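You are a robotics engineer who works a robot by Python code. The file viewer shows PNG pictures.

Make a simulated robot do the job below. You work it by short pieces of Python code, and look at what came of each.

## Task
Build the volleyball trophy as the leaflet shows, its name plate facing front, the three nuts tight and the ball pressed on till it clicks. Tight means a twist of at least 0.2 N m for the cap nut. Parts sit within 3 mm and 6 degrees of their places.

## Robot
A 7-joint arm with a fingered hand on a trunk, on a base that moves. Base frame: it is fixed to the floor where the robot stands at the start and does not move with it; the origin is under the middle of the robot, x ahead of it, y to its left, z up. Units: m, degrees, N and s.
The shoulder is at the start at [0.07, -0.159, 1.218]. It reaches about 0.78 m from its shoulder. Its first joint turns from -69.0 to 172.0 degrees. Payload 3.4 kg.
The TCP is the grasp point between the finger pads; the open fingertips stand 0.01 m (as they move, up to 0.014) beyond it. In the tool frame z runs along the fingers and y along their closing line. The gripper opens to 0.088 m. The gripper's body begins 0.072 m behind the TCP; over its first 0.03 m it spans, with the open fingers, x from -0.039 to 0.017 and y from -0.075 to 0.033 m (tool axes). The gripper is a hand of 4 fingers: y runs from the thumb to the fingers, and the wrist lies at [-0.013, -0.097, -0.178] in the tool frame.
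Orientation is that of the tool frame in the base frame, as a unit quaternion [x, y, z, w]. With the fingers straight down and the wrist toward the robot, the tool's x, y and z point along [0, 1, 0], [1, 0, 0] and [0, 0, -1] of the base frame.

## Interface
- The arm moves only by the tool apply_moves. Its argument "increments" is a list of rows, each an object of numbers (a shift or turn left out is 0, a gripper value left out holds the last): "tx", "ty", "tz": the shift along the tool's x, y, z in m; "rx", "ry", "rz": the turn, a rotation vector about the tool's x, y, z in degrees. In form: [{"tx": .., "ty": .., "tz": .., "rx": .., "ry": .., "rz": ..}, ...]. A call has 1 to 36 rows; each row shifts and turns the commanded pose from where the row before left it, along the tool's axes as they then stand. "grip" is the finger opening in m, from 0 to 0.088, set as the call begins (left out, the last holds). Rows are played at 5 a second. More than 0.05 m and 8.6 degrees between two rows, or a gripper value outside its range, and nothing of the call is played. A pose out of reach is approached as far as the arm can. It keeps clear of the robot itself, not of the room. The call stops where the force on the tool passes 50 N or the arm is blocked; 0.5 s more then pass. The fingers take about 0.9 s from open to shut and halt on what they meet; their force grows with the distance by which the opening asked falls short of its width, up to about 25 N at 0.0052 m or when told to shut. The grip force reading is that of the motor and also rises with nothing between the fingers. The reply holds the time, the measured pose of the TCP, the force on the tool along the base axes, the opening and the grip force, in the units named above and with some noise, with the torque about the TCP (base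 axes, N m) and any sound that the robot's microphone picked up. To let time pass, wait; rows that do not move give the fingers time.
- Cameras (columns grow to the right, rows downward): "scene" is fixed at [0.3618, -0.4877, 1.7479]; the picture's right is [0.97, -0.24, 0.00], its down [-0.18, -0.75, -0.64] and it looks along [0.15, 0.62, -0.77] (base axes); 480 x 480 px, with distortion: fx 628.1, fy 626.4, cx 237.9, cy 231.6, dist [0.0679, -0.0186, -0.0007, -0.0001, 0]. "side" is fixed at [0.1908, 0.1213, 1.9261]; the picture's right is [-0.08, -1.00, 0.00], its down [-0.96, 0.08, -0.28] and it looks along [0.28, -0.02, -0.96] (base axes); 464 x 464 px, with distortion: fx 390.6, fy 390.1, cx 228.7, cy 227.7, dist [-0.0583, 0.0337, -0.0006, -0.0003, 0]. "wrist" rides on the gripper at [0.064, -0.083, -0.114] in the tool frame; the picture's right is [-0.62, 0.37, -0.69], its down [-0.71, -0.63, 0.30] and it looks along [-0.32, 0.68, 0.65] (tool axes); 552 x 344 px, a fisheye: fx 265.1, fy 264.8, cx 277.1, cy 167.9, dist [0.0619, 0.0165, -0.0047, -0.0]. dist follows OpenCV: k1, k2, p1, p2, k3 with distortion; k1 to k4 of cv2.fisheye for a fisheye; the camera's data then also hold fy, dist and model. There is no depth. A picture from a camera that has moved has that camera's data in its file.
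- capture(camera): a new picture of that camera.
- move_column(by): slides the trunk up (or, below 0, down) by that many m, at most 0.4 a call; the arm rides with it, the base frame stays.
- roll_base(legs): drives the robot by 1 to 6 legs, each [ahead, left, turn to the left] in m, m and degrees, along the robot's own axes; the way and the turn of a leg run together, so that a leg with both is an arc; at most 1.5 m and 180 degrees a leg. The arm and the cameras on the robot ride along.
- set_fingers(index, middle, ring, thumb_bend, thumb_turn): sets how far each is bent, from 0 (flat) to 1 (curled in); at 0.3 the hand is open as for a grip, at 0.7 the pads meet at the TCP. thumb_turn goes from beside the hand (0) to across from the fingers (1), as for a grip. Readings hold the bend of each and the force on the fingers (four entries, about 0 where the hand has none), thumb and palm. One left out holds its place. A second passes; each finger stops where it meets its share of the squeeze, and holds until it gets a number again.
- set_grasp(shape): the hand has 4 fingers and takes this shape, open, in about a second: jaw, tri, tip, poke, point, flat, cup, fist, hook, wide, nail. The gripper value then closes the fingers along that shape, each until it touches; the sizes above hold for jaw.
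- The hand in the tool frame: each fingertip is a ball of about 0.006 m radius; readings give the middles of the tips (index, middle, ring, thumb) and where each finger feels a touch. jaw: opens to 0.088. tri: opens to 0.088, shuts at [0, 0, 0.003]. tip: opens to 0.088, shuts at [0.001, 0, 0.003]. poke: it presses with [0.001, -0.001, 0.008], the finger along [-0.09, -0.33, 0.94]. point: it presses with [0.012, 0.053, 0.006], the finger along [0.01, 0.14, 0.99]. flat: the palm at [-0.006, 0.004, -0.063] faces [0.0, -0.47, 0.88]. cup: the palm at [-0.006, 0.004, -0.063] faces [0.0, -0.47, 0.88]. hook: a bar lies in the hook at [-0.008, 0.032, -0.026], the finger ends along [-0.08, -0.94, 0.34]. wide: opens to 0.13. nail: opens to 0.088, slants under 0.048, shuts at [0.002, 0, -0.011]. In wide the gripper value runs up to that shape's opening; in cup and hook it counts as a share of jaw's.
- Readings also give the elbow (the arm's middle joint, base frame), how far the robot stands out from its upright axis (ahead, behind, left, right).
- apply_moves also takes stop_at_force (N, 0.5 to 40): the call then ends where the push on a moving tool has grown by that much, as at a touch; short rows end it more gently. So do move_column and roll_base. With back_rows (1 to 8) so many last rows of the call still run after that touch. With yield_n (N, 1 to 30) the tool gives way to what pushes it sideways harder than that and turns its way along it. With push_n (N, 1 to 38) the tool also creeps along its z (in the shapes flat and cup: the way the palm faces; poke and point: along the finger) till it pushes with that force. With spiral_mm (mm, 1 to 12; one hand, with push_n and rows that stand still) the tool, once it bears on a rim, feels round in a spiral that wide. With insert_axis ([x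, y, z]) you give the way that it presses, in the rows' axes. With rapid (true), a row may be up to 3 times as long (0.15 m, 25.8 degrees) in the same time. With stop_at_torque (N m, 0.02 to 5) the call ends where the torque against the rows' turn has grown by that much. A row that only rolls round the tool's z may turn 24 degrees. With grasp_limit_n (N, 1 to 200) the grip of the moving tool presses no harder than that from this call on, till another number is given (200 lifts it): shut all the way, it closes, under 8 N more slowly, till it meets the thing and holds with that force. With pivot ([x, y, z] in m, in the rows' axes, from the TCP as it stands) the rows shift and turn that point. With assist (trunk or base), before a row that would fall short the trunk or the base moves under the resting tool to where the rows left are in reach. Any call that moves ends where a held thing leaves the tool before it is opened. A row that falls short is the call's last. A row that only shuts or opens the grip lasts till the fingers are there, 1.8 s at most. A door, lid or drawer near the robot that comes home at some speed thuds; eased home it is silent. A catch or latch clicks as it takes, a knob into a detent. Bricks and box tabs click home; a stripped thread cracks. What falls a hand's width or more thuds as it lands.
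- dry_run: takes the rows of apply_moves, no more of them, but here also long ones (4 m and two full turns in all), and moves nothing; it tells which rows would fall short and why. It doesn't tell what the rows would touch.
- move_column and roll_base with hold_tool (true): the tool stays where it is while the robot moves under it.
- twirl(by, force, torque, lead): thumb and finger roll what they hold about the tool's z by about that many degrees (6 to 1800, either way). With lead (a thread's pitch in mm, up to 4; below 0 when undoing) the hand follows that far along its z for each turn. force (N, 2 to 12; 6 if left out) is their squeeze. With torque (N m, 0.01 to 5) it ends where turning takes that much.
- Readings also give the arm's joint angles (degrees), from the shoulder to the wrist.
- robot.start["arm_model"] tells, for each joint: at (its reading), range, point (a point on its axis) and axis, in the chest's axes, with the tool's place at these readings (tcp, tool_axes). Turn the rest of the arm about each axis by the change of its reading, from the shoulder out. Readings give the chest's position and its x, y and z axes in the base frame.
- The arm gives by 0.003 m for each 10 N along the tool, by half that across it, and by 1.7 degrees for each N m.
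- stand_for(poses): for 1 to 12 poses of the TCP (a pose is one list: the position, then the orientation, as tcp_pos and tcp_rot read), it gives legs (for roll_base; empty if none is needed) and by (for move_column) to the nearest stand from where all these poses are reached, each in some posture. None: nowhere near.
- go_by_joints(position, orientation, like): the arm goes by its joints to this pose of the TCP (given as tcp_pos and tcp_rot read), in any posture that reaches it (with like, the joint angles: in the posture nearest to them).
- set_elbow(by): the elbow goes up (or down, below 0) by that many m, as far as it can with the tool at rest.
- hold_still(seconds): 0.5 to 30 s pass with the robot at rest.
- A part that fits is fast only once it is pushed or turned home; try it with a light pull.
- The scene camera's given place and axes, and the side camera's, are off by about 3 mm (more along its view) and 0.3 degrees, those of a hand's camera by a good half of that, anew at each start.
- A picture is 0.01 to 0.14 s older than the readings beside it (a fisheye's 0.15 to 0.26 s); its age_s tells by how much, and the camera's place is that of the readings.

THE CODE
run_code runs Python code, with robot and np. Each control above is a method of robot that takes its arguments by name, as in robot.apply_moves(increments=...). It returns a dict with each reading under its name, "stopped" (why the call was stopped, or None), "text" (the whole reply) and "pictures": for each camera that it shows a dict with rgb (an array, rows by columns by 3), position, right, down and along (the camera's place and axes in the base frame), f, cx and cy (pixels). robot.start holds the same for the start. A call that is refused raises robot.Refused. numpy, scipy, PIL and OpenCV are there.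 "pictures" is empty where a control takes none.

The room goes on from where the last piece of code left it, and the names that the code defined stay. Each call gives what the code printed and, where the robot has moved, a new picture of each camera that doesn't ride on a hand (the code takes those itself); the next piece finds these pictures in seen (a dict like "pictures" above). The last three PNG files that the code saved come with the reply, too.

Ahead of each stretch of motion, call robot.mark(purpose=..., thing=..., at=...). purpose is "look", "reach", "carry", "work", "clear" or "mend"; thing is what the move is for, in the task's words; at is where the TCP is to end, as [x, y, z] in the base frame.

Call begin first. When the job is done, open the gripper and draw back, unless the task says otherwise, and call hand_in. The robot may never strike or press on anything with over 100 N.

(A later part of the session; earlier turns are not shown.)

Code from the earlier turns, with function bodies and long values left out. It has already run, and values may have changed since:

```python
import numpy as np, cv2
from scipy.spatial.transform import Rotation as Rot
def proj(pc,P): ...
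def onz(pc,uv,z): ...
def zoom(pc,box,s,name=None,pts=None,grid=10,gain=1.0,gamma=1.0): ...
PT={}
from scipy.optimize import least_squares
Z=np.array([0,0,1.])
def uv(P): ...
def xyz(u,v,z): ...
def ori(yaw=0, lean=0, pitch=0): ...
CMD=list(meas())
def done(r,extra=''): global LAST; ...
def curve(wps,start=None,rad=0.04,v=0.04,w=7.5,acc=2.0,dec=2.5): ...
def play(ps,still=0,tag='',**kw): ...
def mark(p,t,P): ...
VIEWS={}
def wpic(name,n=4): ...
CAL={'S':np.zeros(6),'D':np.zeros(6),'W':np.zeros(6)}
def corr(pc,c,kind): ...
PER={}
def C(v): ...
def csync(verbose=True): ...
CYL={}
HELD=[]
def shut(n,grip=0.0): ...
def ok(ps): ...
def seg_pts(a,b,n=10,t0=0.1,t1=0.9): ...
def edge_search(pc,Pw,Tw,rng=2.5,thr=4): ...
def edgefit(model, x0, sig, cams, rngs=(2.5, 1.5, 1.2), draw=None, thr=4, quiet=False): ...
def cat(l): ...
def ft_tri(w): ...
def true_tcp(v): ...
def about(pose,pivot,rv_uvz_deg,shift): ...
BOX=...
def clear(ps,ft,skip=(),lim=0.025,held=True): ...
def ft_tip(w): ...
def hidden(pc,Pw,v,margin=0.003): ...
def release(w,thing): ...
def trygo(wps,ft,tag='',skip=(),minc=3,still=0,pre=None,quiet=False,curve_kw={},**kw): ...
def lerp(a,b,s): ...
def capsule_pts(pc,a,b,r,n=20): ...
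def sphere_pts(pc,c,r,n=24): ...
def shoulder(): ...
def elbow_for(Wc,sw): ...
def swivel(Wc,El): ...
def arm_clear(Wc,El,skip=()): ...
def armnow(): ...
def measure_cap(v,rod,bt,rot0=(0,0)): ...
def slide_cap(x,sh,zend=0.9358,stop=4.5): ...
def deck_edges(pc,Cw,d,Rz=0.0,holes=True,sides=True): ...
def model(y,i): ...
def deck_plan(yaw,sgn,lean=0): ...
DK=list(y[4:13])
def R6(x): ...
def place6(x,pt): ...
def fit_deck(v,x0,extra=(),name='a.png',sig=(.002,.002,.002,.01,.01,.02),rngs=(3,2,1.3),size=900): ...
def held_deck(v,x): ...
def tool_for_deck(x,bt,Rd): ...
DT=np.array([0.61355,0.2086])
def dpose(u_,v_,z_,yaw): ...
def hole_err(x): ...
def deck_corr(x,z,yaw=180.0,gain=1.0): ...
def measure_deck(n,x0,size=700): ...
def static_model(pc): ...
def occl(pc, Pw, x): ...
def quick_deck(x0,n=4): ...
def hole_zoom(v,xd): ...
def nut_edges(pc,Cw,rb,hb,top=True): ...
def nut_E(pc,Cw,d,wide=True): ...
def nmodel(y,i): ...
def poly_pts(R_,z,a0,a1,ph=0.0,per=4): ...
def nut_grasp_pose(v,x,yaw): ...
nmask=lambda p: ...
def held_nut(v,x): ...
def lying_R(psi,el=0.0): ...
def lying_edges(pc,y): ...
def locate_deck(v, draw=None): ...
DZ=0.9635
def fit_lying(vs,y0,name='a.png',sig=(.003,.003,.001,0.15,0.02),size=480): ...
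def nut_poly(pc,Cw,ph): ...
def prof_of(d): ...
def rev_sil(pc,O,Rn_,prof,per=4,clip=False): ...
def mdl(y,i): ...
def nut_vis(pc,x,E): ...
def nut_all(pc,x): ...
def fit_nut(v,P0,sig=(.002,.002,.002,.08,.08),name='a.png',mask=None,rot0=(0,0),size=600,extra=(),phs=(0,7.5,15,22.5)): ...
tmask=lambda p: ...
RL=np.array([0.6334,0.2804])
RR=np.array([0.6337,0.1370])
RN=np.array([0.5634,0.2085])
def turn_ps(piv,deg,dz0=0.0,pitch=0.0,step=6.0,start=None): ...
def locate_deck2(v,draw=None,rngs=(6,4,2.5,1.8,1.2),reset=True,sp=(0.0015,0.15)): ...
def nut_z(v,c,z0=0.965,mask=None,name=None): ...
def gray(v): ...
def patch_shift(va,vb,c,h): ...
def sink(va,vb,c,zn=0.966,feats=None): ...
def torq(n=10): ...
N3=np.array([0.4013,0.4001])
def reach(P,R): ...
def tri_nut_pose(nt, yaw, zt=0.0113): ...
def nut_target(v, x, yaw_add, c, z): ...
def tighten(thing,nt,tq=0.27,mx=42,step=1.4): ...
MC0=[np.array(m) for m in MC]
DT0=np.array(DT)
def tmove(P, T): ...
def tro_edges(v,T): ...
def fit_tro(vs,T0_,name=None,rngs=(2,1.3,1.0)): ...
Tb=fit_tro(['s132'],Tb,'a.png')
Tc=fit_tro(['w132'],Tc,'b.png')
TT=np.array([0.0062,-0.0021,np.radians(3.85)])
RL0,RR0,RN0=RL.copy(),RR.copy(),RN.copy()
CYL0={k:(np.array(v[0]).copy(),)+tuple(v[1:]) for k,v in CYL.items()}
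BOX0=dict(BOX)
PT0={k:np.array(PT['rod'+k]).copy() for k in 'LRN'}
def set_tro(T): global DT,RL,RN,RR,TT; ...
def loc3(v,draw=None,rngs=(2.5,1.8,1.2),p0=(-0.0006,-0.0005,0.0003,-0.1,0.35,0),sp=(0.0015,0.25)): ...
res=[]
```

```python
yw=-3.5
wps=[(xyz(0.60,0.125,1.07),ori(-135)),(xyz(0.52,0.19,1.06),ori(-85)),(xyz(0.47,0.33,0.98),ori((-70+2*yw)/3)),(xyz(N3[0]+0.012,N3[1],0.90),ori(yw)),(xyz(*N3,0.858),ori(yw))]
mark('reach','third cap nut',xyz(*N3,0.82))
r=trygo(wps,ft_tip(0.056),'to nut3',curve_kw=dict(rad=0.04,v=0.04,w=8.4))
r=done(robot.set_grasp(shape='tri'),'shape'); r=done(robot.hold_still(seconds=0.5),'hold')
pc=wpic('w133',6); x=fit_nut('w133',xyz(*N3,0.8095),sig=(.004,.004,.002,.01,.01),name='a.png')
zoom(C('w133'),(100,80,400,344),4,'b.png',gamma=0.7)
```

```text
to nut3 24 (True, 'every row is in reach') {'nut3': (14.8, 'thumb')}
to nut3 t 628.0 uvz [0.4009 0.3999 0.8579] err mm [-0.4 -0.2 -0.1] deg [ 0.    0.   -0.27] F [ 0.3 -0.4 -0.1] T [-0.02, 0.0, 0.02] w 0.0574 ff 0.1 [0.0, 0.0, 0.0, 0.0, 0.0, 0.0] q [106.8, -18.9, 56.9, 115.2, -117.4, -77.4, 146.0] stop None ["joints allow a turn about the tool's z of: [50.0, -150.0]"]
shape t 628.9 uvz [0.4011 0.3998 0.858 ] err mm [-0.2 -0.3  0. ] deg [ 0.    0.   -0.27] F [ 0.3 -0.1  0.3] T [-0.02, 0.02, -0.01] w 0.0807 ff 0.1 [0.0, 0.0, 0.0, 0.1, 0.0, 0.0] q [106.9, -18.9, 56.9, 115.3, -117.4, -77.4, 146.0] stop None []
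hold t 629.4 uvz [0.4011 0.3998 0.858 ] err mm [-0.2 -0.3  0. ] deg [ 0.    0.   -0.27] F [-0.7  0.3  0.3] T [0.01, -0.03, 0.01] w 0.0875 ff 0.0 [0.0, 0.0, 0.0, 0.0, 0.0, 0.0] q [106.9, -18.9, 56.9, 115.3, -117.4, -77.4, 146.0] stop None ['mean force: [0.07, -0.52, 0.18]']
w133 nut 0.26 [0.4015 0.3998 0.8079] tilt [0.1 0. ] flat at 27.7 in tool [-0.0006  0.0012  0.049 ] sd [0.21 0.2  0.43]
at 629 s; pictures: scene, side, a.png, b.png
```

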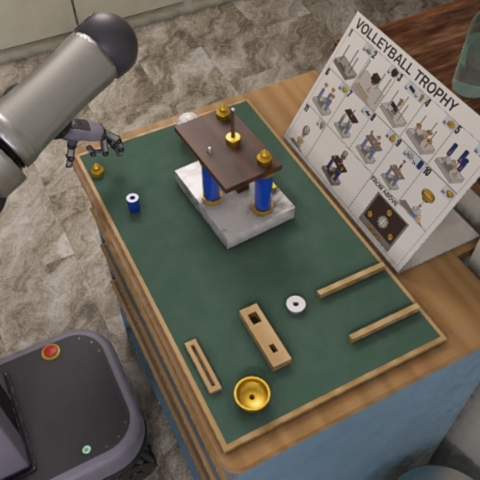

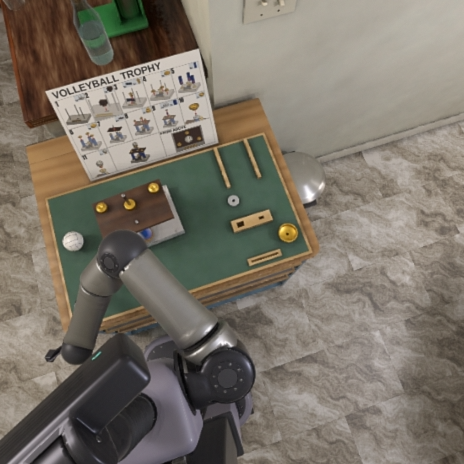

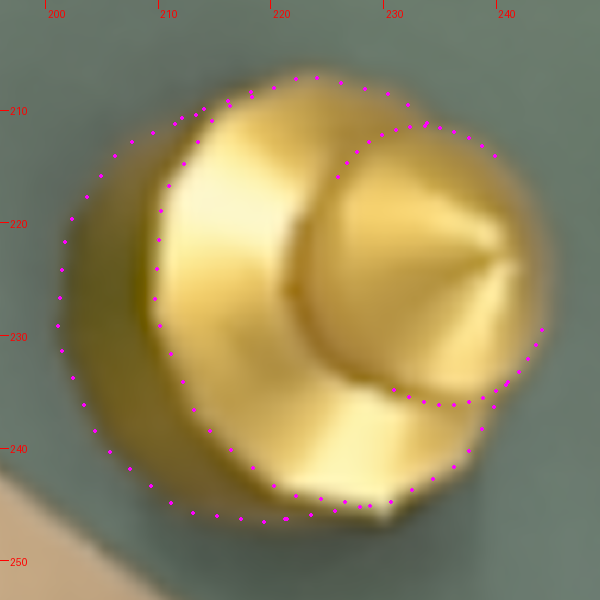

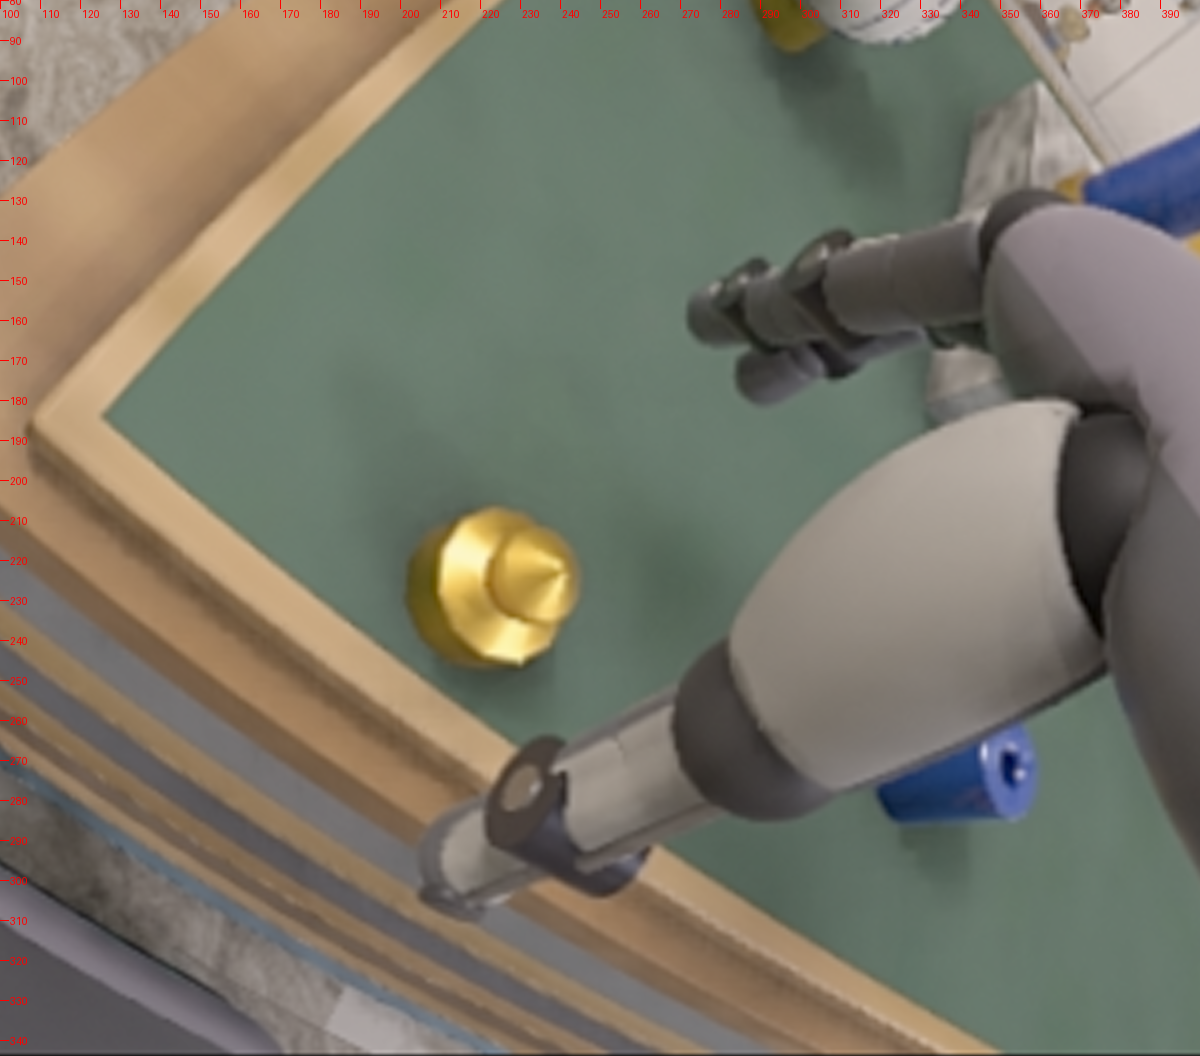

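```python
Pn=CMD[0]+CMD[1]@np.array([-0.0005,0.0009,0.0484]); R=ori(-2.5); t=(Pn-R@np.array([0.0003,-0.0003,0.0112]),R); print(uv(t[0]))
a0=(CMD[0].copy(),CMD[1].copy())
ps=[(lerp(a0,t,s)[0]*[0,0,1]+lerp(a0,t,min(1,s*1.8))[0]*[1,1,0],lerp(a0,t,min(1,s*1.5))[1]) for s in (0.1,0.26,0.44,0.62,0.77,0.89,0.96,1.0)]
print(ok(ps),clear(ps,ft_tri(0.04),held=False))
r=play(ps,still=3,tag='down',grip=0.039,stop_at_force=3.5)
if r['stopped']: csync()
pc=wpic('w134',6); x=fit_nut('w134',true_tcp('w134')[0]+true_tcp('w134')[1]@np.array([0.0003,0.0003,0.0113]),sig=(.003,.003,.002,.01,.01),name='a.png',mask=lambda p:p[:,1]<238)
```

```text
[0.40245443 0.39923319 0.8208    ]
(True, 'every row is in reach') {'rimN': (0.8, 'thumb'), 'nut3': (3.6, 'thumb')}
down t 631.9 uvz [0.4029 0.3996 0.8197] err mm [ 0.5  0.3 -1.1] deg [ 0.09  0.07 -0.13] F [-0.1  0.1  0.4] T [0.04, 0.01, 0.01] w 0.039 ff 0.0 [0.0, 0.0, 0.1, 0.1, 0.0, 0.1] q [91.9, -13.1, 57.5, 112.7, -129.0, -86.0, 139.9] stop None ['mean force: [0.01, -0.06, 0.07]', "joints allow a turn about the tool's z of: [60.0, -150.0]"]
w134 nut 0.21 [0.4009 0.3991 0.8079] tilt [-0.7  0.5] flat at 25.9 in tool [ 0.0004 -0.0001  0.0113] sd [0.2  0.16 0.29]
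at 632 s; pictures: scene, side, a.png
```

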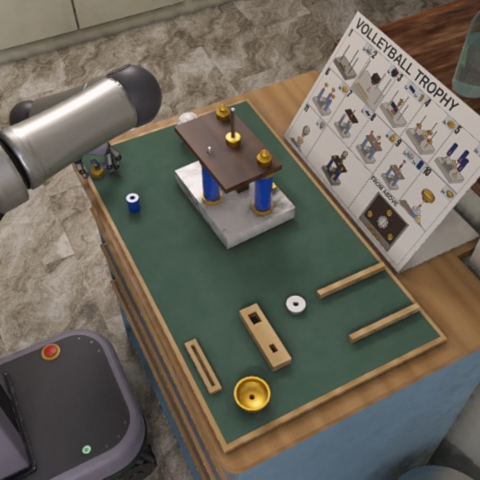

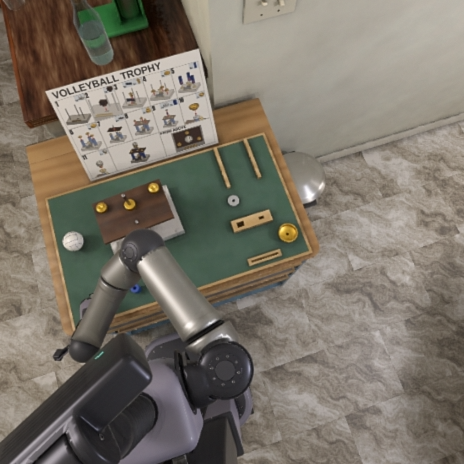

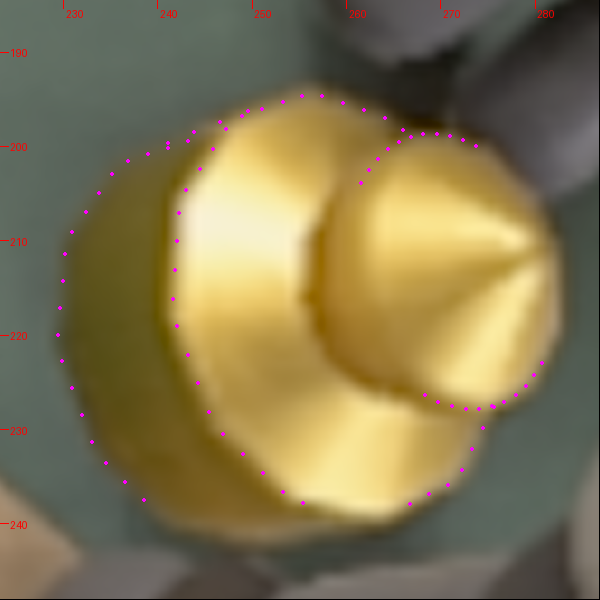

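```python
r=shut(6); CYL.pop('nut3',None); P0=CMD[0].copy()
mark('carry','third cap nut',xyz(*RN,0.978))
r=play([(P0+Z*z,CMD[1]) for z in (0.002,0.006,0.013,0.022)],tag='lift',still=2); print(r['fingertips'])
pc=wpic('w135',6); x=fit_nut('w135',true_tcp('w135')[0]+true_tcp('w135')[1]@np.array([0.0003,-0.0005,0.0113]),name='a.png',mask=tmask)
bt=held_nut('w135',x); PR,Rr=nut_target('w135',x,-45,RN,0.9788)
for mid in ((0.46,0.33,0.97),(0.47,0.36,0.98),(0.45,0.29,0.96)):
    wps=[(P0+Z*0.08+xyz(0.01,0,0),CMD[1]),(xyz(*mid),ori(-12)),(PR+xyz(-0.03,0.02,0.035),Rot.from_rotvec(Z*np.radians(4)).as_matrix()@Rr),(PR+Z*0.02,Rr),(PR,Rr)]
    ps=curve(wps,rad=0.04,v=0.03,dec=3.5); print(mid,len(ps),ok(ps),clear(ps,ft_tri(0.026)))
```

```text
shut t 633.3 uvz [0.4028 0.3995 0.8196] err mm [ 0.3  0.3 -1.2] deg [ 0.09  0.07 -0.29] F [-0.6  0.   0.6] T [0.01, 0.0, 0.01] w 0.0186 ff 6.0 [3.4, 1.7, 0.1, 0.0, 5.1, 0.0] q [91.9, -13.1, 57.5, 112.7, -129.0, -86.0, 139.9] stop None ['mean force: [-0.03, 0.13, 0.33]', 'touch: [[0.0061, 0.0119, 0.0039], [-0.0051, 0.011, 0.0029], -, [0.0007, -0.0126, 0.0023]]', "joints allow a turn about the tool's z of: [60.0, -150.0]"]
[[0.0075, 0.0158, 0.0046], [-0.0074, 0.0157, 0.0025], [-0.0212, -0.0063, -0.0491], [0.0002, -0.0162, 0.0024]]
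lift t 634.7 uvz [0.4032 0.3994 0.8412] err mm [ 0.7  0.2 -1.6] deg [ 0.09  0.07 -0.13] F [ 0.2  1.1 -0.6] T [-0.02, -0.01, 0.01] w 0.0195 ff 6.0 [4.0, 1.8, 0.0, 0.1, 5.4, 0.0] q [94.6, -12.0, 60.4, 114.9, -126.5, -87.1, 138.9] stop None ['mean force: [-0.28, -0.3, 0.06]', 'touch: [[0.0053, 0.0128, 0.0029], [-0.0052, 0.0103, 0.0028], -, [0.0011, -0.0114, 0.0022]]', "joints allow a turn about the tool's z of: [60.0, -150.0]"]
[[0.0071, 0.016, 0.0037], [-0.0067, 0.0143, 0.0033], [-0.0207, -0.004, -0.0546], [0.0001, -0.0172, 0.0017]]
w135 nut 0.28 [0.4023 0.4013 0.8304] tilt [-0.2  1.5] flat at 20.3 in tool [0.0014 0.0008 0.011 ] sd [0.33 0.19 0.37]
(0.46, 0.33, 0.97) 15 (True, 'every row is in reach') {'rodN': (3.8, 'held'), 'deck2': (15.0, 'held'), 'boss': (18.3, 'f0'), 'stud': (22.6, 'f0')}
(0.47, 0.36, 0.98) 16 (True, 'every row is in reach') {'rodN': (3.8, 'held'), 'deck2': (15.0, 'held'), 'boss': (18.3, 'f0'), 'stud': (22.6, 'f0')}
(0.45, 0.29, 0.96) 15 (True, 'every row is in reach') {'rodN': (3.8, 'held'), 'deck2': (15.0, 'held'), 'boss': (18.3, 'f0'), 'stud': (22.6, 'f0')}
at 635 s; pictures: scene, side, a.png
```

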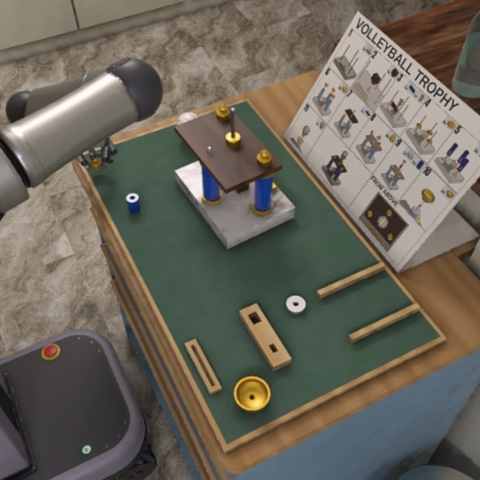

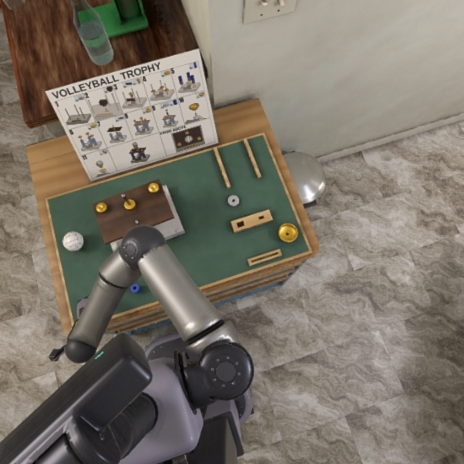

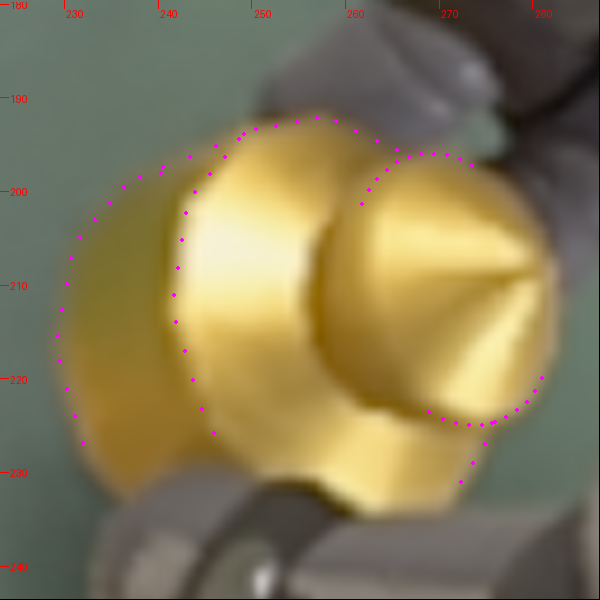

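```python
wps=[(P0+Z*0.08+xyz(0.01,0,0),CMD[1]),(xyz(0.46,0.33,0.97),ori(-12)),(PR+xyz(-0.03,0.02,0.045),Rot.from_rotvec(Z*np.radians(4)).as_matrix()@Rr),(PR+Z*0.035,Rr),(PR+Z*0.017,Rr)]
r=trygo(wps,ft_tri(0.026),'to N',still=3,curve_kw=dict(rad=0.04,v=0.03,dec=3.5)); print(r['fingertips'])
pc=wpic('w136',8); loc3('w136',draw='b.png')
x=fit_nut('w136',true_tcp('w136')[0]+true_tcp('w136')[1]@bt,mask=tmask,name=None)
pts=np.vstack([np.array([xyz(RN[0]+r_*np.cos(a),RN[1]+r_*np.sin(a),z) for a in np.linspace(0,6.28,16)]) for r_,z in ((0.0034,0.9635),(0.0021,0.974))])
p=proj(C('w136'),xyz(*RN,0.97)[None])[0]; zoom(C('w136'),(p[0]-20,p[1]-20,p[0]+20,p[1]+20),18,'a.png',pts=pts,gamma=0.7,grid=5)
```

```text
to N 15 (True, 'every row is in reach') {'rodN': (20.8, 'held'), 'stud': (23.1, 'f0')}
to N t 639.1 uvz [0.5666 0.202  1.0065] err mm [-1.3 -0.8 -0.3] deg [-0.07  0.07  0.07] F [-0.5  0.   0.2] T [0.01, 0.02, 0.01] w 0.0195 ff 6.0 [3.8, 1.8, 0.0, 0.0, 5.2, 0.0] q [115.6, 25.0, 66.5, 112.9, -102.1, -95.7, 131.5] stop None ['mean force: [0.14, 0.04, -0.54]', 'touch: [[0.0063, 0.0116, 0.0035], [-0.0049, 0.0099, 0.0029], -, [0.0013, -0.0122, 0.002]]', "joints allow a turn about the tool's z of: [60.0, -280.0]"]
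[[0.0071, 0.016, 0.0037], [-0.0067, 0.0143, 0.0033], [-0.0207, -0.004, -0.0546], [0.0001, -0.0172, 0.0017]]
loc3 w136 178 med 0.25 [ 1.4 -1.1  1. ] [-0.22  0.   -0.1 ] tcp-cmd [ 0.7 -1.9  0.7]
w136 nut 0.25 [0.5708 0.2016 0.9971] tilt [-1.5 -1.1] flat at 5.8 in tool [0.002  0.0007 0.0104] sd [0.14 0.36 0.38]
at 639 s; pictures: scene, side, b.png, a.png
```

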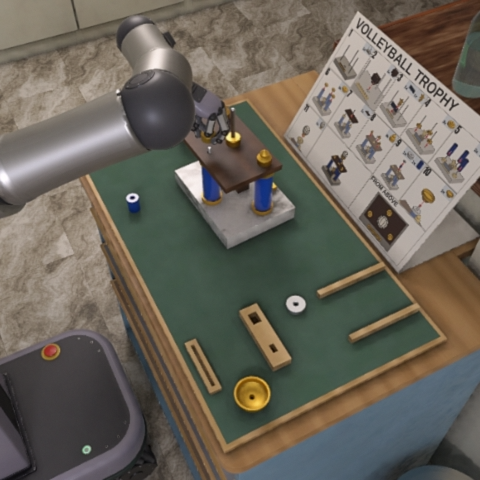

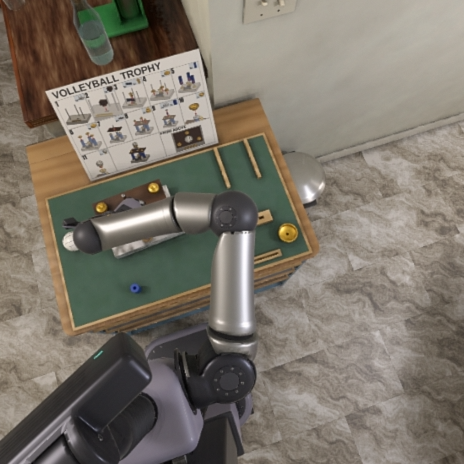

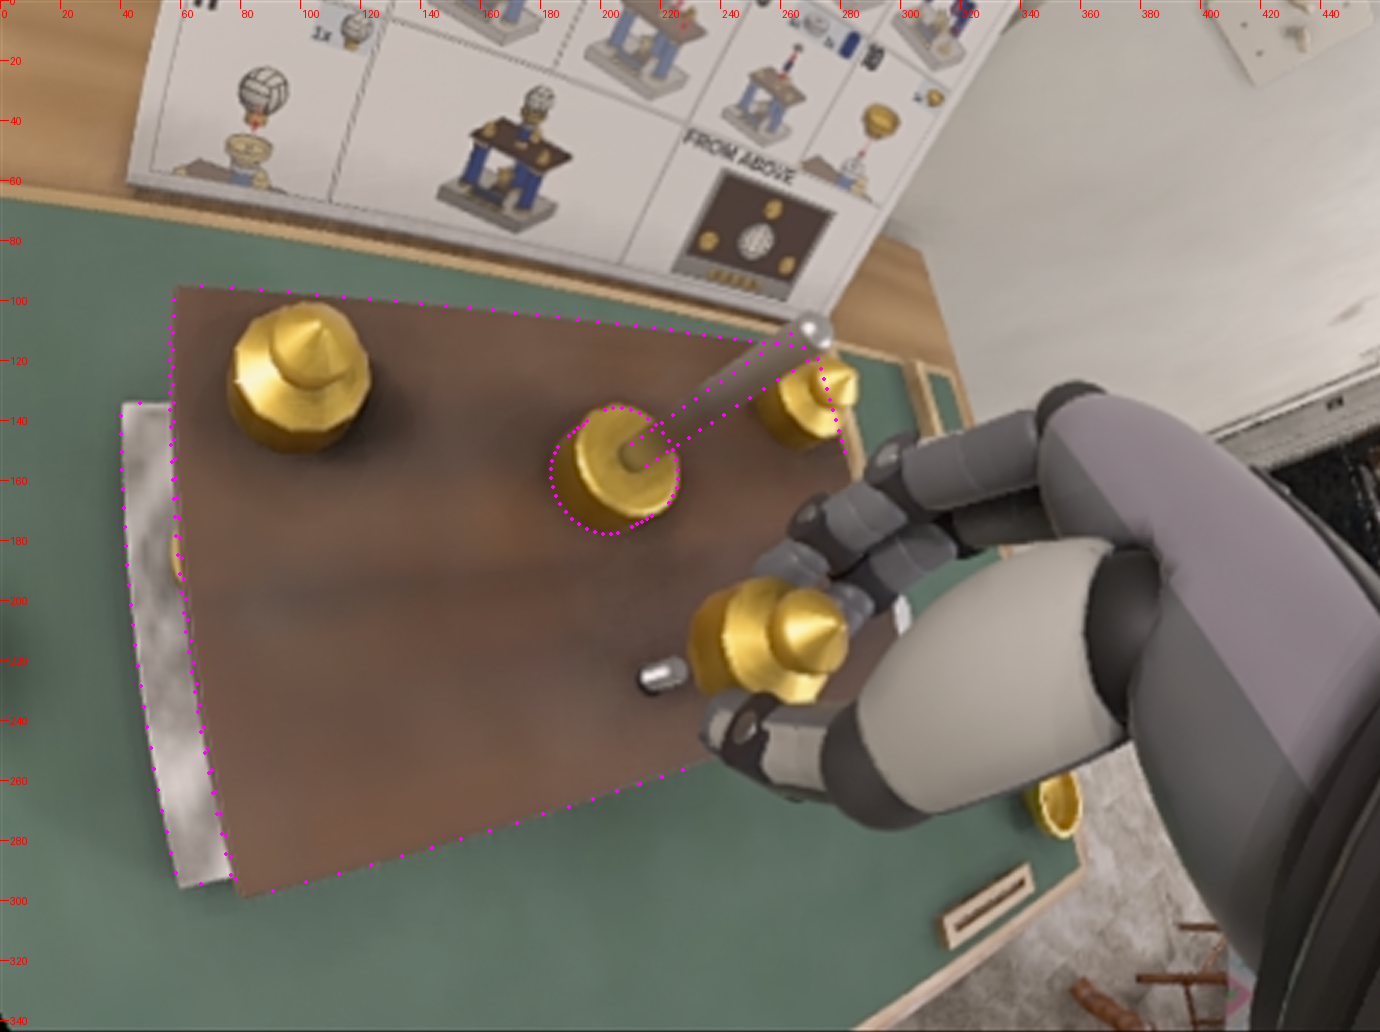

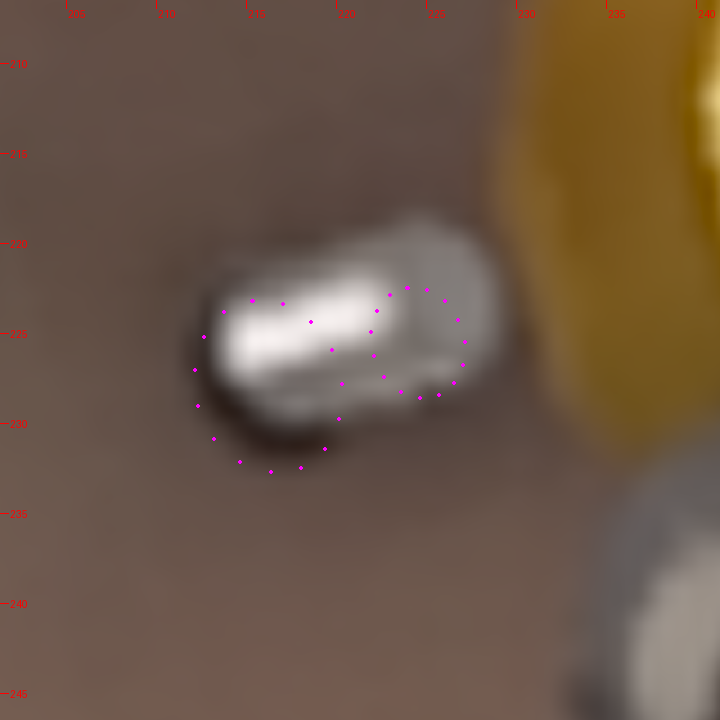

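```python
for z in (0.974,0.975): print(z,uv(onz(C('w136'),(225.9,222.9),z)))
print(uv(onz(C('w136'),(216.8,226.2),0.9635)), RN)
xl=fit_nut('w136',xyz(*RL,0.9635),sig=(.002,.002,.001,.01,.01),name=None); xr=fit_nut('w136',xyz(*RR,0.9635),sig=(.002,.002,.001,.01,.01),name=None); print(xl[:2]-RL,xr[:2]-RR)
x=fit_nut('w136',true_tcp('w136')[0]+true_tcp('w136')[1]@bt,mask=tmask,name='a.png')
```

```text
0.974 [0.57135844 0.20151427 0.974     ]
0.975 [0.57127119 0.20222834 0.975     ]
[0.57088071 0.2023048  0.9635    ] [0.56971989 0.20303292]
w136 nut 0.27 [0.636  0.2791 0.9639] tilt [ 1.4 -0.1] flat at 3.9 in tool [ 0.1024 -0.0134  0.0435] sd [0.17 0.09 0.32]
w136 nut 0.32 [0.6446 0.1378 0.9654] tilt [-1.4  1.9] flat at 6.8 in tool [0.0137 0.097  0.044 ] sd [0.32 0.66 0.57]
[ 0.00127871 -0.00037201] [-2.61932416e-05  1.36823832e-03]
w136 nut 0.25 [0.5708 0.2016 0.9971] tilt [-1.5 -1.1] flat at 5.8 in tool [0.002  0.0007 0.0104] sd [0.14 0.36 0.38]
at 639 s; pictures: a.png
```

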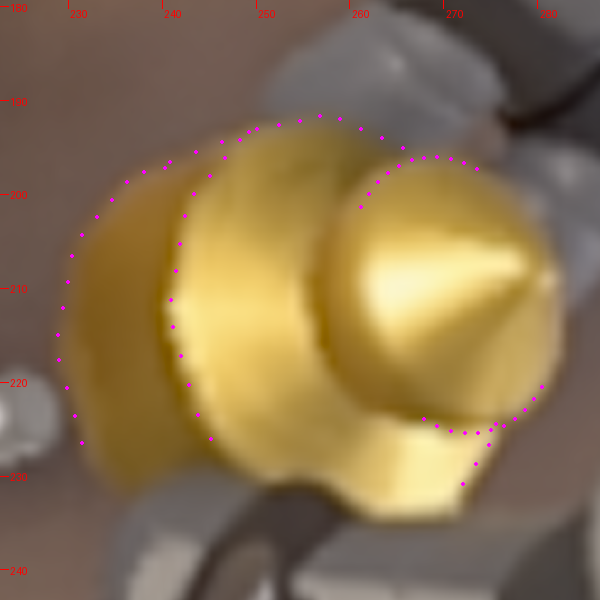

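```python
RNv=np.array([0.5712,0.2022])
a0=(CMD[0].copy(),CMD[1].copy()); t=about(a0,xyz(*x[:3]),[0.9,0.6,0],xyz(0.0003,0.0002,-0.0195))
ps=[lerp(a0,t,s) for s in (0.15,0.4,0.65,0.85,0.95,1.0)]; print(ok(ps))
r=play(ps,still=3,tag='down',stop_at_force=3)
pc=wpic('w137',8); loc3('w137',p0=np.r_[PER['w136'][:3],np.degrees(PER['w136'][3:])])
x=fit_nut('w137',true_tcp('w137')[0]+true_tcp('w137')[1]@bt,mask=tmask,name='a.png'); xl=fit_nut('w137',xyz(*RL,0.9635),sig=(.002,.002,.001,.01,.01),name=None)
print('off',np.round((x[:2]-RNv)*1000,2))
```

```text
(True, 'every row is in reach')
down t 641.0 uvz [0.5693 0.2026 0.9873] err mm [ 1.  -0.3 -0. ] deg [-0.22 -0.22 -0.08] F [ 0.5 -0.2 -1. ] T [0.0, 0.02, 0.03] w 0.0196 ff 6.1 [3.4, 1.6, 0.1, 0.0, 4.9, 0.0] q [113.8, 24.7, 64.8, 112.7, -103.7, -93.4, 132.8] stop None ['mean force: [0.45, -0.44, -0.42]', 'touch: [[0.0068, 0.012, 0.0028], [-0.0056, 0.0093, 0.002], -, [0.0012, -0.0126, 0.0021]]', "joints allow a turn about the tool's z of: [60.0, -280.0]"]
loc3 w137 154 med 0.18 [0.7 1.7 1.4] [ 0.52 -0.42  0.81] tcp-cmd [ 0.1 -1.4 -1.7]
w137 nut 0.22 [0.5708 0.2024 0.9752] tilt [-0.9 -0. ] flat at 7.2 in tool [0.0021 0.0008 0.0105] sd [0.13 0.29 0.32]
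w137 nut 0.26 [0.6359 0.2782 0.9635] tilt [ 1.2 -1.1] flat at 4.0 in tool [ 0.101  -0.0115  0.0245] sd [0.16 0.07 0.26]
off [-0.39  0.2 ]
at 641 s; pictures: scene, side, a.png
```

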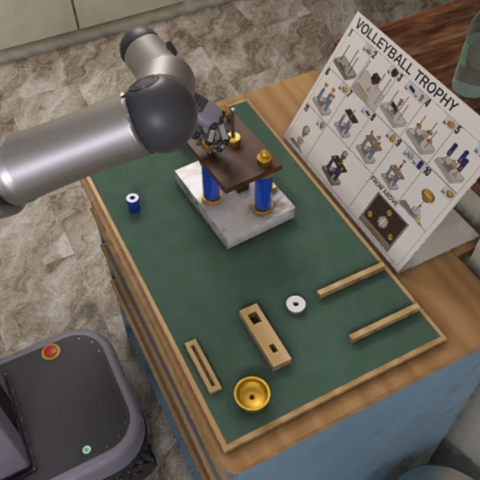

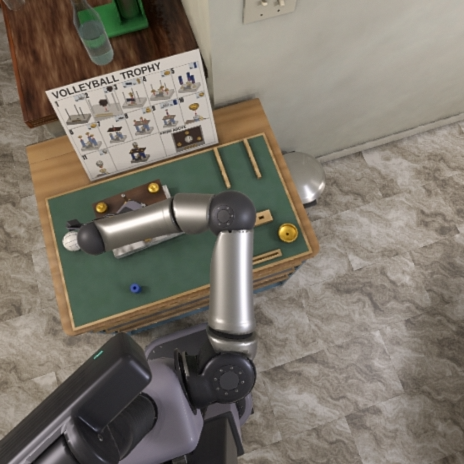

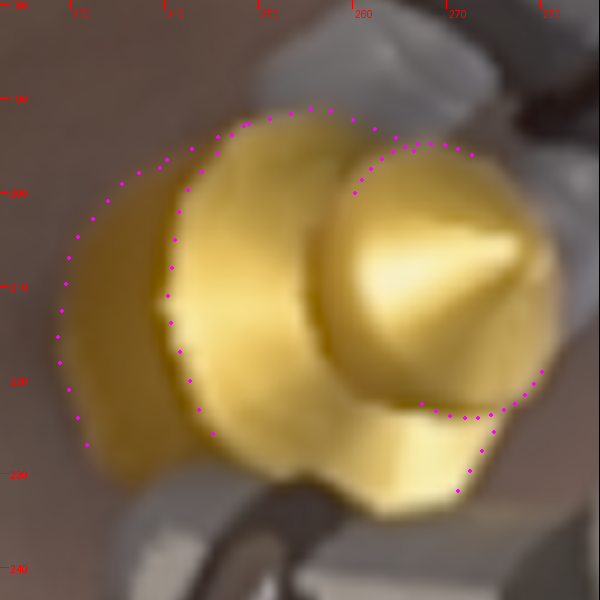

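```python
a0=(CMD[0].copy(),CMD[1].copy()); pv=CMD[0]+CMD[1]@np.array([0.002,0.0008,0.0105])
zs=np.r_[0.6,np.arange(1.4,10.5,0.8)]
ps=[about(a0,pv,[0,0,-0.6*(i+1)],xyz(0,0,-z/1000)) for i,z in enumerate(zs)]
print(ok(ps), clear(ps,ft_tri(0.026),held=False))
r=play(ps,tag='lower nut',stop_at_force=2.3)
if r['stopped']: csync()
r=done(robot.hold_still(seconds=0.5),'hold'); print(r['fingertips'])
pc=wpic('w138',8); loc3('w138',draw='b.png')
x=fit_nut('w138',true_tcp('w138')[0]+true_tcp('w138')[1]@bt,mask=tmask,name='a.png'); print('off',np.round((x[:2]-RNv)*1000,2))
```

```text
(True, 'every row is in reach') {'deck2': (3.8, 'f0'), 'rodN': (10.2, 'f0'), 'capN': (14.8, 'f0'), 'boss': (16.8, 'f0'), 'stud': (22.7, 'f0')}
lower nut t 644.2 uvz [0.5692 0.2028 0.9778] err mm [ 0.9 -0.3  0.7] deg [0.18 0.22 0.96] F [ 0.5 -1.8 -1.8] T [-0.02, -0.02, -0.02] w 0.0198 ff 6.5 [3.6, 3.0, 0.1, 0.0, 3.3, 0.0] q [111.1, 22.8, 65.2, 109.6, -102.0, -96.0, 138.2] stop stopped in row 13: the force on the tool changed by as much as was asked; the commanded pose now lies on the row's line, as far along as the tool got ['touch: [[0.0058, 0.0129, 0.0028], [-0.0037, 0.0109, 0.0057], -, [0.0011, -0.0124, 0.0014]]', "joints allow a turn about the tool's z of: [50.0, -280.0]", "stopped in row 13: the force on the tool changed by as much as was asked; the commanded pose now lies on the row's line, as far along as the tool got"]
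csync [-1.2 -0.   0.5] [-0.16 -0.24 -0.32] 0.0008 20
hold t 644.7 uvz [0.5693 0.2028 0.9778] err mm [ 1.3 -0.  -0.5] deg [0.16 0.24 0.32] F [-0.3 -3.  -1.3] T [-0.05, -0.02, 0.01] w 0.0198 ff 6.4 [3.6, 3.1, 0.0, 0.0, 3.3, 0.0] q [111.1, 22.8, 65.2, 109.6, -102.0, -96.0, 138.2] stop None ['mean force: [0.73, -2.59, -1.46]', 'touch: [[0.0057, 0.0136, 0.0025], [-0.0041, 0.0109, 0.0062], -, [0.0015, -0.0117, 0.0013]]']
[[0.0072, 0.0149, 0.0031], [-0.0067, 0.0142, 0.0021], [-0.0207, -0.004, -0.0546], [-0.0003, -0.0152, 0.0019]]
loc3 w138 165 med 0.23 [ 1.1 -1.3 -1.1] [-0.31 -0.   -0.09] tcp-cmd [ 0.9 -1.1 -0.3]
w138 nut 0.25 [0.5714 0.2021 0.968 ] tilt [-1.1 -0.7] flat at 28.4 in tool [0.0022 0.0012 0.01  ] sd [0.11 0.33 0.36]
off [ 0.17 -0.12]
at 645 s; pictures: scene, side, b.png, a.png
```

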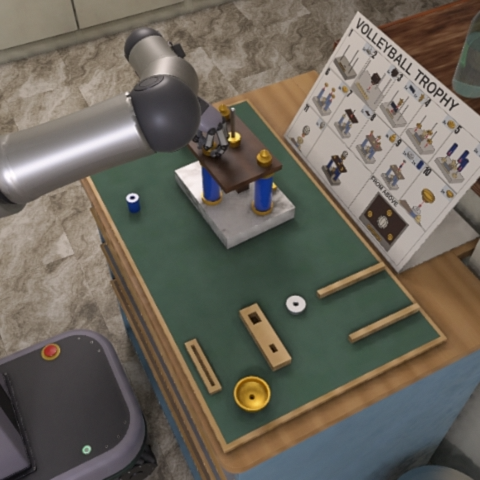

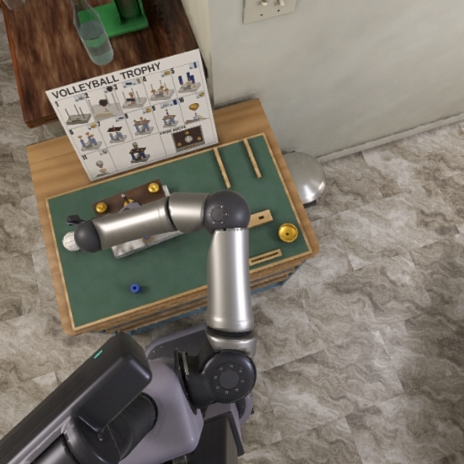

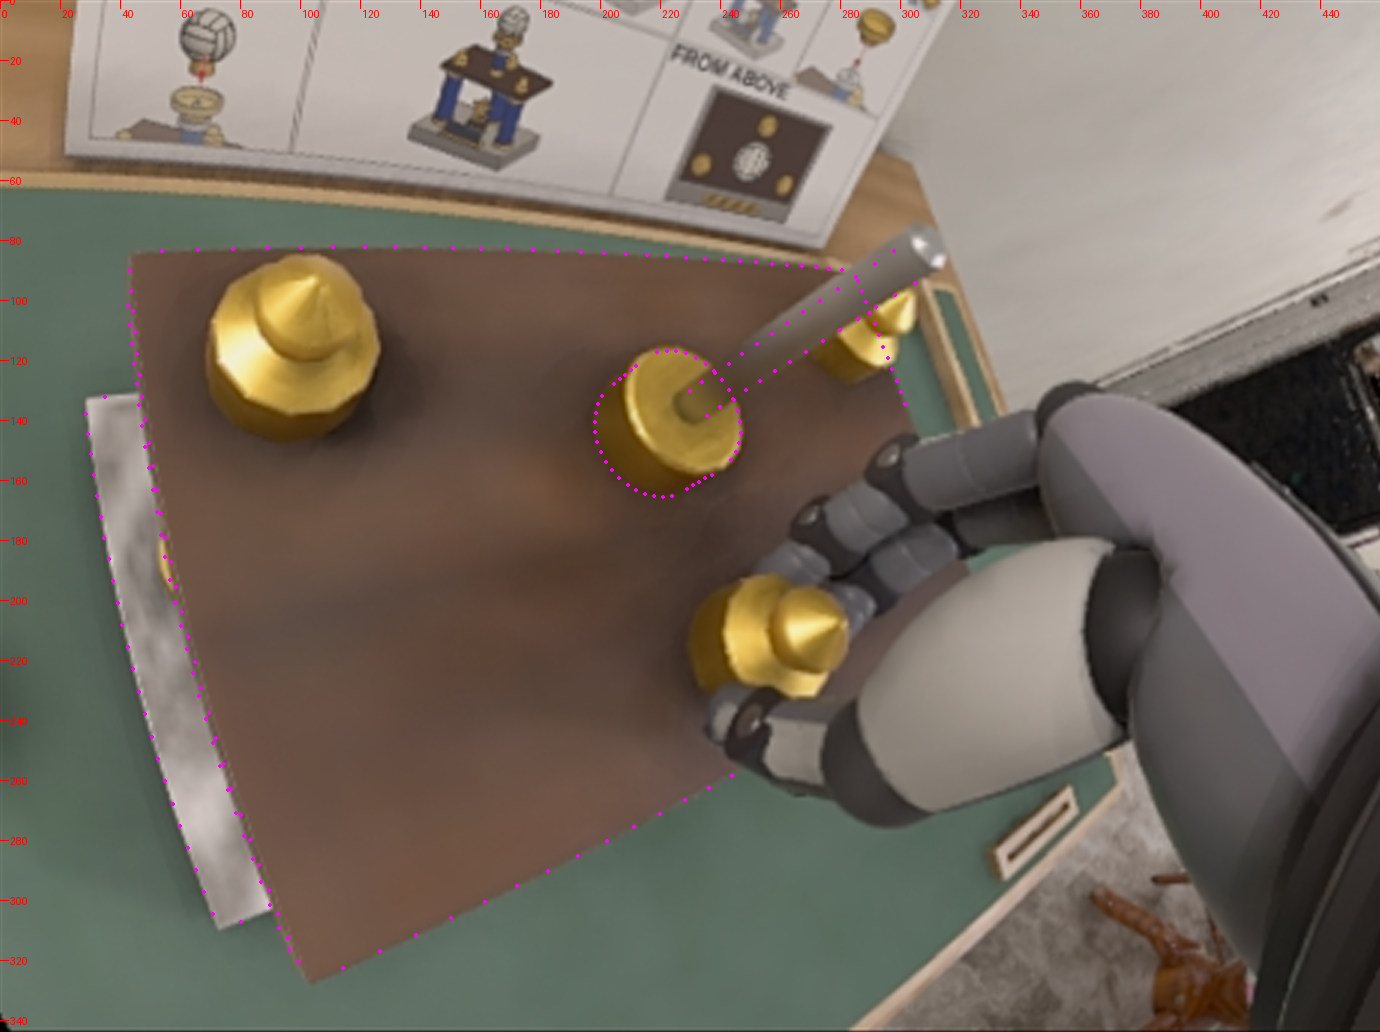

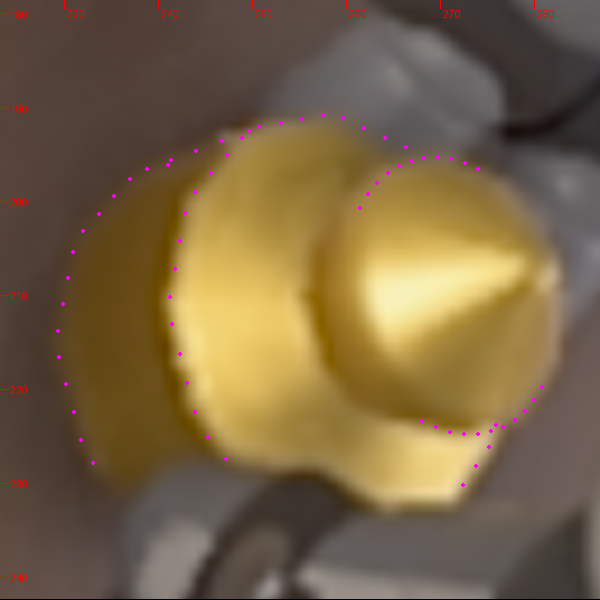

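```python
HELD[:]=[]
CYL['nutN']=(xyz(*RNv,0)[:2],0.0137,0.9635,0.980); CYL['acornN']=(xyz(*RNv,0)[:2],0.0085,0.980,0.997)
release(0.040,'third cap nut')
Pn=CMD[0]+CMD[1]@np.array([0.002,0.001,0.0103])+xyz(0.0008,-0.0005,0); Rv=ori(-43)
up=(Pn-Rv@np.array([0.0004,-0.0007,0.0255]),Rv); print(uv(up[0]))
mark('reach','third cap nut',up[0]-Z*0.014)
a0=(CMD[0].copy(),CMD[1].copy()); ps=[lerp(a0,up,s) for s in (0.25,0.65,1.0)]; print(ok(ps),clear(ps,ft_tri(0.04),held=False),clear(ps[-1:],ft_tri(0.088),held=False))
r=play(ps,tag='up')
r=done(robot.set_grasp(shape='tip'),'shape')
pc=wpic('w139',6); loc3('w139')
x=fit_nut('w139',xyz(*RNv,0.9675),sig=(.002,.002,.002,.02,.02),name='a.png')
```

```text
open t 646.2 uvz [0.5688 0.2033 0.9796] err mm [0.9 0.5 1.3] deg [ 0.05  0.22 -0.2 ] F [ 0.1 -0.3 -0.4] T [-0.01, 0.0, 0.02] w 0.0405 ff 0.0 [0.0, 0.0, 0.0, 0.0, 0.0, 0.0] q [111.1, 22.7, 65.4, 109.4, -101.6, -96.2, 138.5] stop None ['mean force: [0.07, -0.85, -0.13]', "joints allow a turn about the tool's z of: [50.0, -280.0]"]
[0.5712764  0.20189752 0.99355504]
(True, 'every row is in reach') {'nutN': (5.3, 'f0'), 'deck2': (8.8, 'f0'), 'acornN': (10.6, 'f0'), 'boss': (14.3, 'f0'), 'rodN': (17.8, 'thumb'), 'stud': (18.0, 'f0'), 'capN': (20.6, 'f0')} {'stud': (18.1, 'f0'), 'boss': (18.2, 'f0'), 'deck2': (20.1, 'f0'), 'acornN': (22.5, 'f2')}
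up t 647.3 uvz [0.5702 0.2012 0.9933] err mm [-1.  -0.7 -0.3] deg [ 0.14 -0.08 -0.09] F [-0.1 -0.4  0. ] T [-0.02, 0.03, 0.01] w 0.0405 ff 0.1 [0.1, 0.0, 0.1, 0.0, 0.0, 0.1] q [114.5, 26.2, 65.0, 113.6, -104.8, -91.5, 128.1] stop None ["joints allow a turn about the tool's z of: [110.0, -270.0]"]
shape t 648.2 uvz [0.5706 0.2012 0.9933] err mm [-0.6 -0.7 -0.3] deg [ 0.14 -0.08 -0.09] F [ 0.3 -0.6  0.1] T [-0.04, -0.02, -0.01] w 0.0807 ff 0.0 [0.1, 0.0, 0.0, 0.0, 0.0, 0.0] q [114.5, 26.3, 65.0, 113.6, -104.8, -91.5, 128.1] stop None []
loc3 w139 173 med 0.27 [ 2.3 -1.1 -0.7] [-0.21 -0.17 -0.14] tcp-cmd [ 0.6 -0.3  0.9]
w139 nut 0.21 [0.5714 0.2021 0.9678] tilt [-0.2  0.1] flat at 28.6 in tool [-0.     -0.0006  0.0266] sd [0.09 0.25 0.34]
at 648 s; pictures: scene, side, a.png
```

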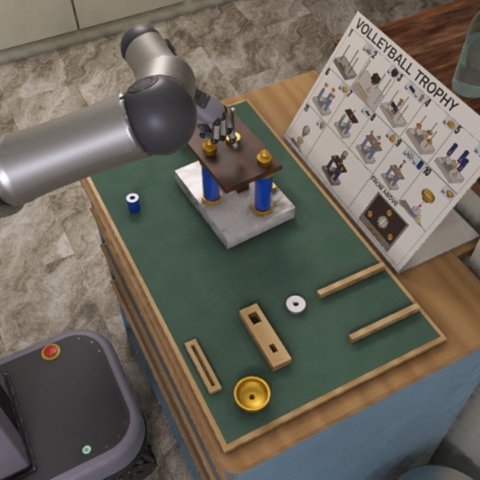

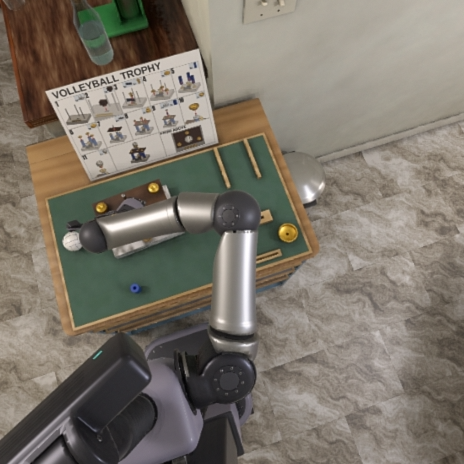

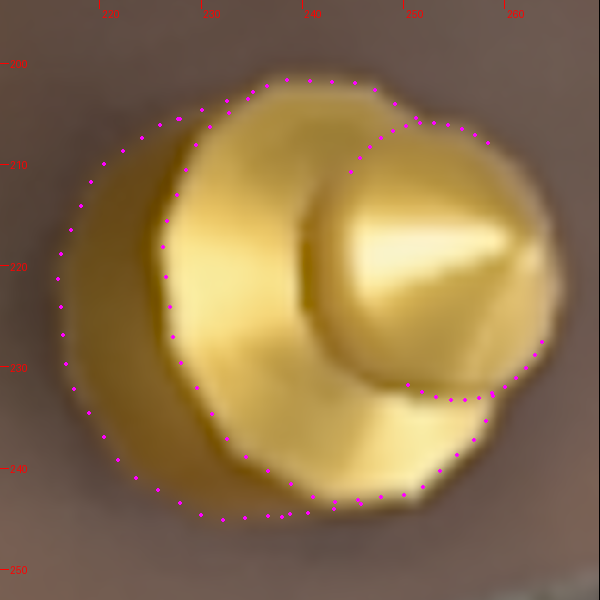

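```python
t=(CMD[0]+CMD[1]@np.array([-0.0001,0.0,0.0150]),CMD[1]); a0=(CMD[0].copy(),CMD[1].copy())
ps=[lerp(a0,t,s) for s in (0.25,0.6,0.85,1.0)]; print(ok(ps))
r=play(ps,still=2,tag='down',grip=0.036,stop_at_force=5)
if not r['stopped']:
    pc=wpic('w140',6); loc3('w140')
    x=fit_nut('w140',xyz(*RNv,0.9675),sig=(.002,.002,.002,.02,.02),name=None,mask=lambda p:p[:,1]<238)
    nt=true_tcp('w140')[1].T@(xyz(*x[:3])-true_tcp('w140')[0])
    if abs(nt[0])<0.0016 and abs(nt[1])<0.002 and 0.0098<nt[2]<0.0132:
        mark('work','third cap nut',CMD[0]-Z*0.003)
        r=done(robot.twirl(by=1150,force=6,torque=0.25,lead=0.85),'twirl'); print(r['text']); csync()
        pc=wpic('w141',6); loc3('w141')
        x=fit_nut('w141',true_tcp('w141')[0]+true_tcp('w141')[1]@np.array([0.0,-0.0007,0.012]),mask=tmask,sig=(.002,.002,.002,.02,.02),name='a.png')
```

```text
(True, 'every row is in reach')
down t 652.0 uvz [0.5718 0.2017 0.9777] err mm [ 0.6 -0.1 -0.9] deg [ 0.14 -0.08 -0.09] F [ 1.   0.6 -0.5] T [0.02, -0.02, 0.01] w 0.0353 ff 0.1 [0.0, 0.1, 0.0, 0.0, 0.1, 0.0] q [113.1, 25.6, 63.4, 113.4, -106.3, -90.2, 129.4] stop None ['mean force: [-0.32, -0.23, 0.19]', "joints allow a turn about the tool's z of: [110.0, -270.0]"]
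loc3 w140 162 med 0.39 [ 1.9 -1.9  0.3] [-0.27 -0.18 -0.06] tcp-cmd [ 0.9 -0.3  0.2]
w140 nut 0.24 [0.5715 0.2018 0.9676] tilt [-0.4 -0.4] flat at 28.5 in tool [-0.0002 -0.0006  0.0112] sd [0.12 0.29 0.35]
twirl t 711.9 uvz [0.5717 0.2016 0.9755] err mm [ 0.5 -0.2 -3.1] deg [ 0.14 -0.08 -0.09] F [ 0.3  0.1 -0.5] T [-0.01, 0.01, 0.0] w 0.0253 ff 0.1 [0.0, 0.0, 0.0, 0.1, 0.0, 0.0] q [112.3, 25.9, 64.0, 113.5, -107.0, -90.8, 129.4] stop None ['mean force: [-0.33, 0.13, 0.13]', 'fingers rolled: 1153.0', 'strokes: 29']
time: 711.9
tcp_pos: [0.5088, 0.3295, 0.9755]
tcp_rot: [0.864, 0.503, 0.001, -0.001]
contact_force: [0.3, 0.2, -0.5]
mean force: [-0.33, 0.13, 0.13]
ft_torque: [-0.01, 0.01, 0.0]
gripper_width: 0.0253
finger_force: 0.1
shape: tip
bend: [0.57, 0.95, 0.97, 0.6, 1.0]
finger forces: [0.0, 0.0, 0.0, 0.1, 0.0, 0.0]
fingertips: [[0.0044, 0.0199, 0.0035], [-0.0067, -0.0014, -0.0433], [-0.0217, -0.0046, -0.0491], [-0.0047, -0.0209, 0.0024]]
joint angles: [112.3, 25.9, 64.0, 113.5, -107.0, -90.8, 129.4]
elbow: [0.4102, 0.0902, 1.2563]
trunk travel left (down, up): [-0.792, 0.048]
robot x, y, heading: [0.0397, 0.2692, 13.5]
stands out: [0.51, 0.251, 0.257, 0.326]
chest position: [0.0388, 0.2667, 1.1687]
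chest axes: [[0.9719, 0.2355, -0.0007], [-0.2355, 0.9719, 0.0008], [0.0009, -0.0006, 1.0]]
fingers rolled: 1153.0
strokes: 29
csync [-0.   0.4 -3.2] [-0.05  0.07 -0.02] 0.0008 20
loc3 w141 153 med 0.27 [ 0.5 -0.6 -0.6] [-0.21 -0.03 -0.11] tcp-cmd [ 0.5 -0.4  1. ]
w141 nut 0.25 [0.5714 0.2019 0.9643] tilt [-1.5 -0.4] flat at 27.6 in tool [-0.0001 -0.0002  0.0121] sd [0.17 0.45 0.51]
at 712 s; pictures: scene, side, a.png
```

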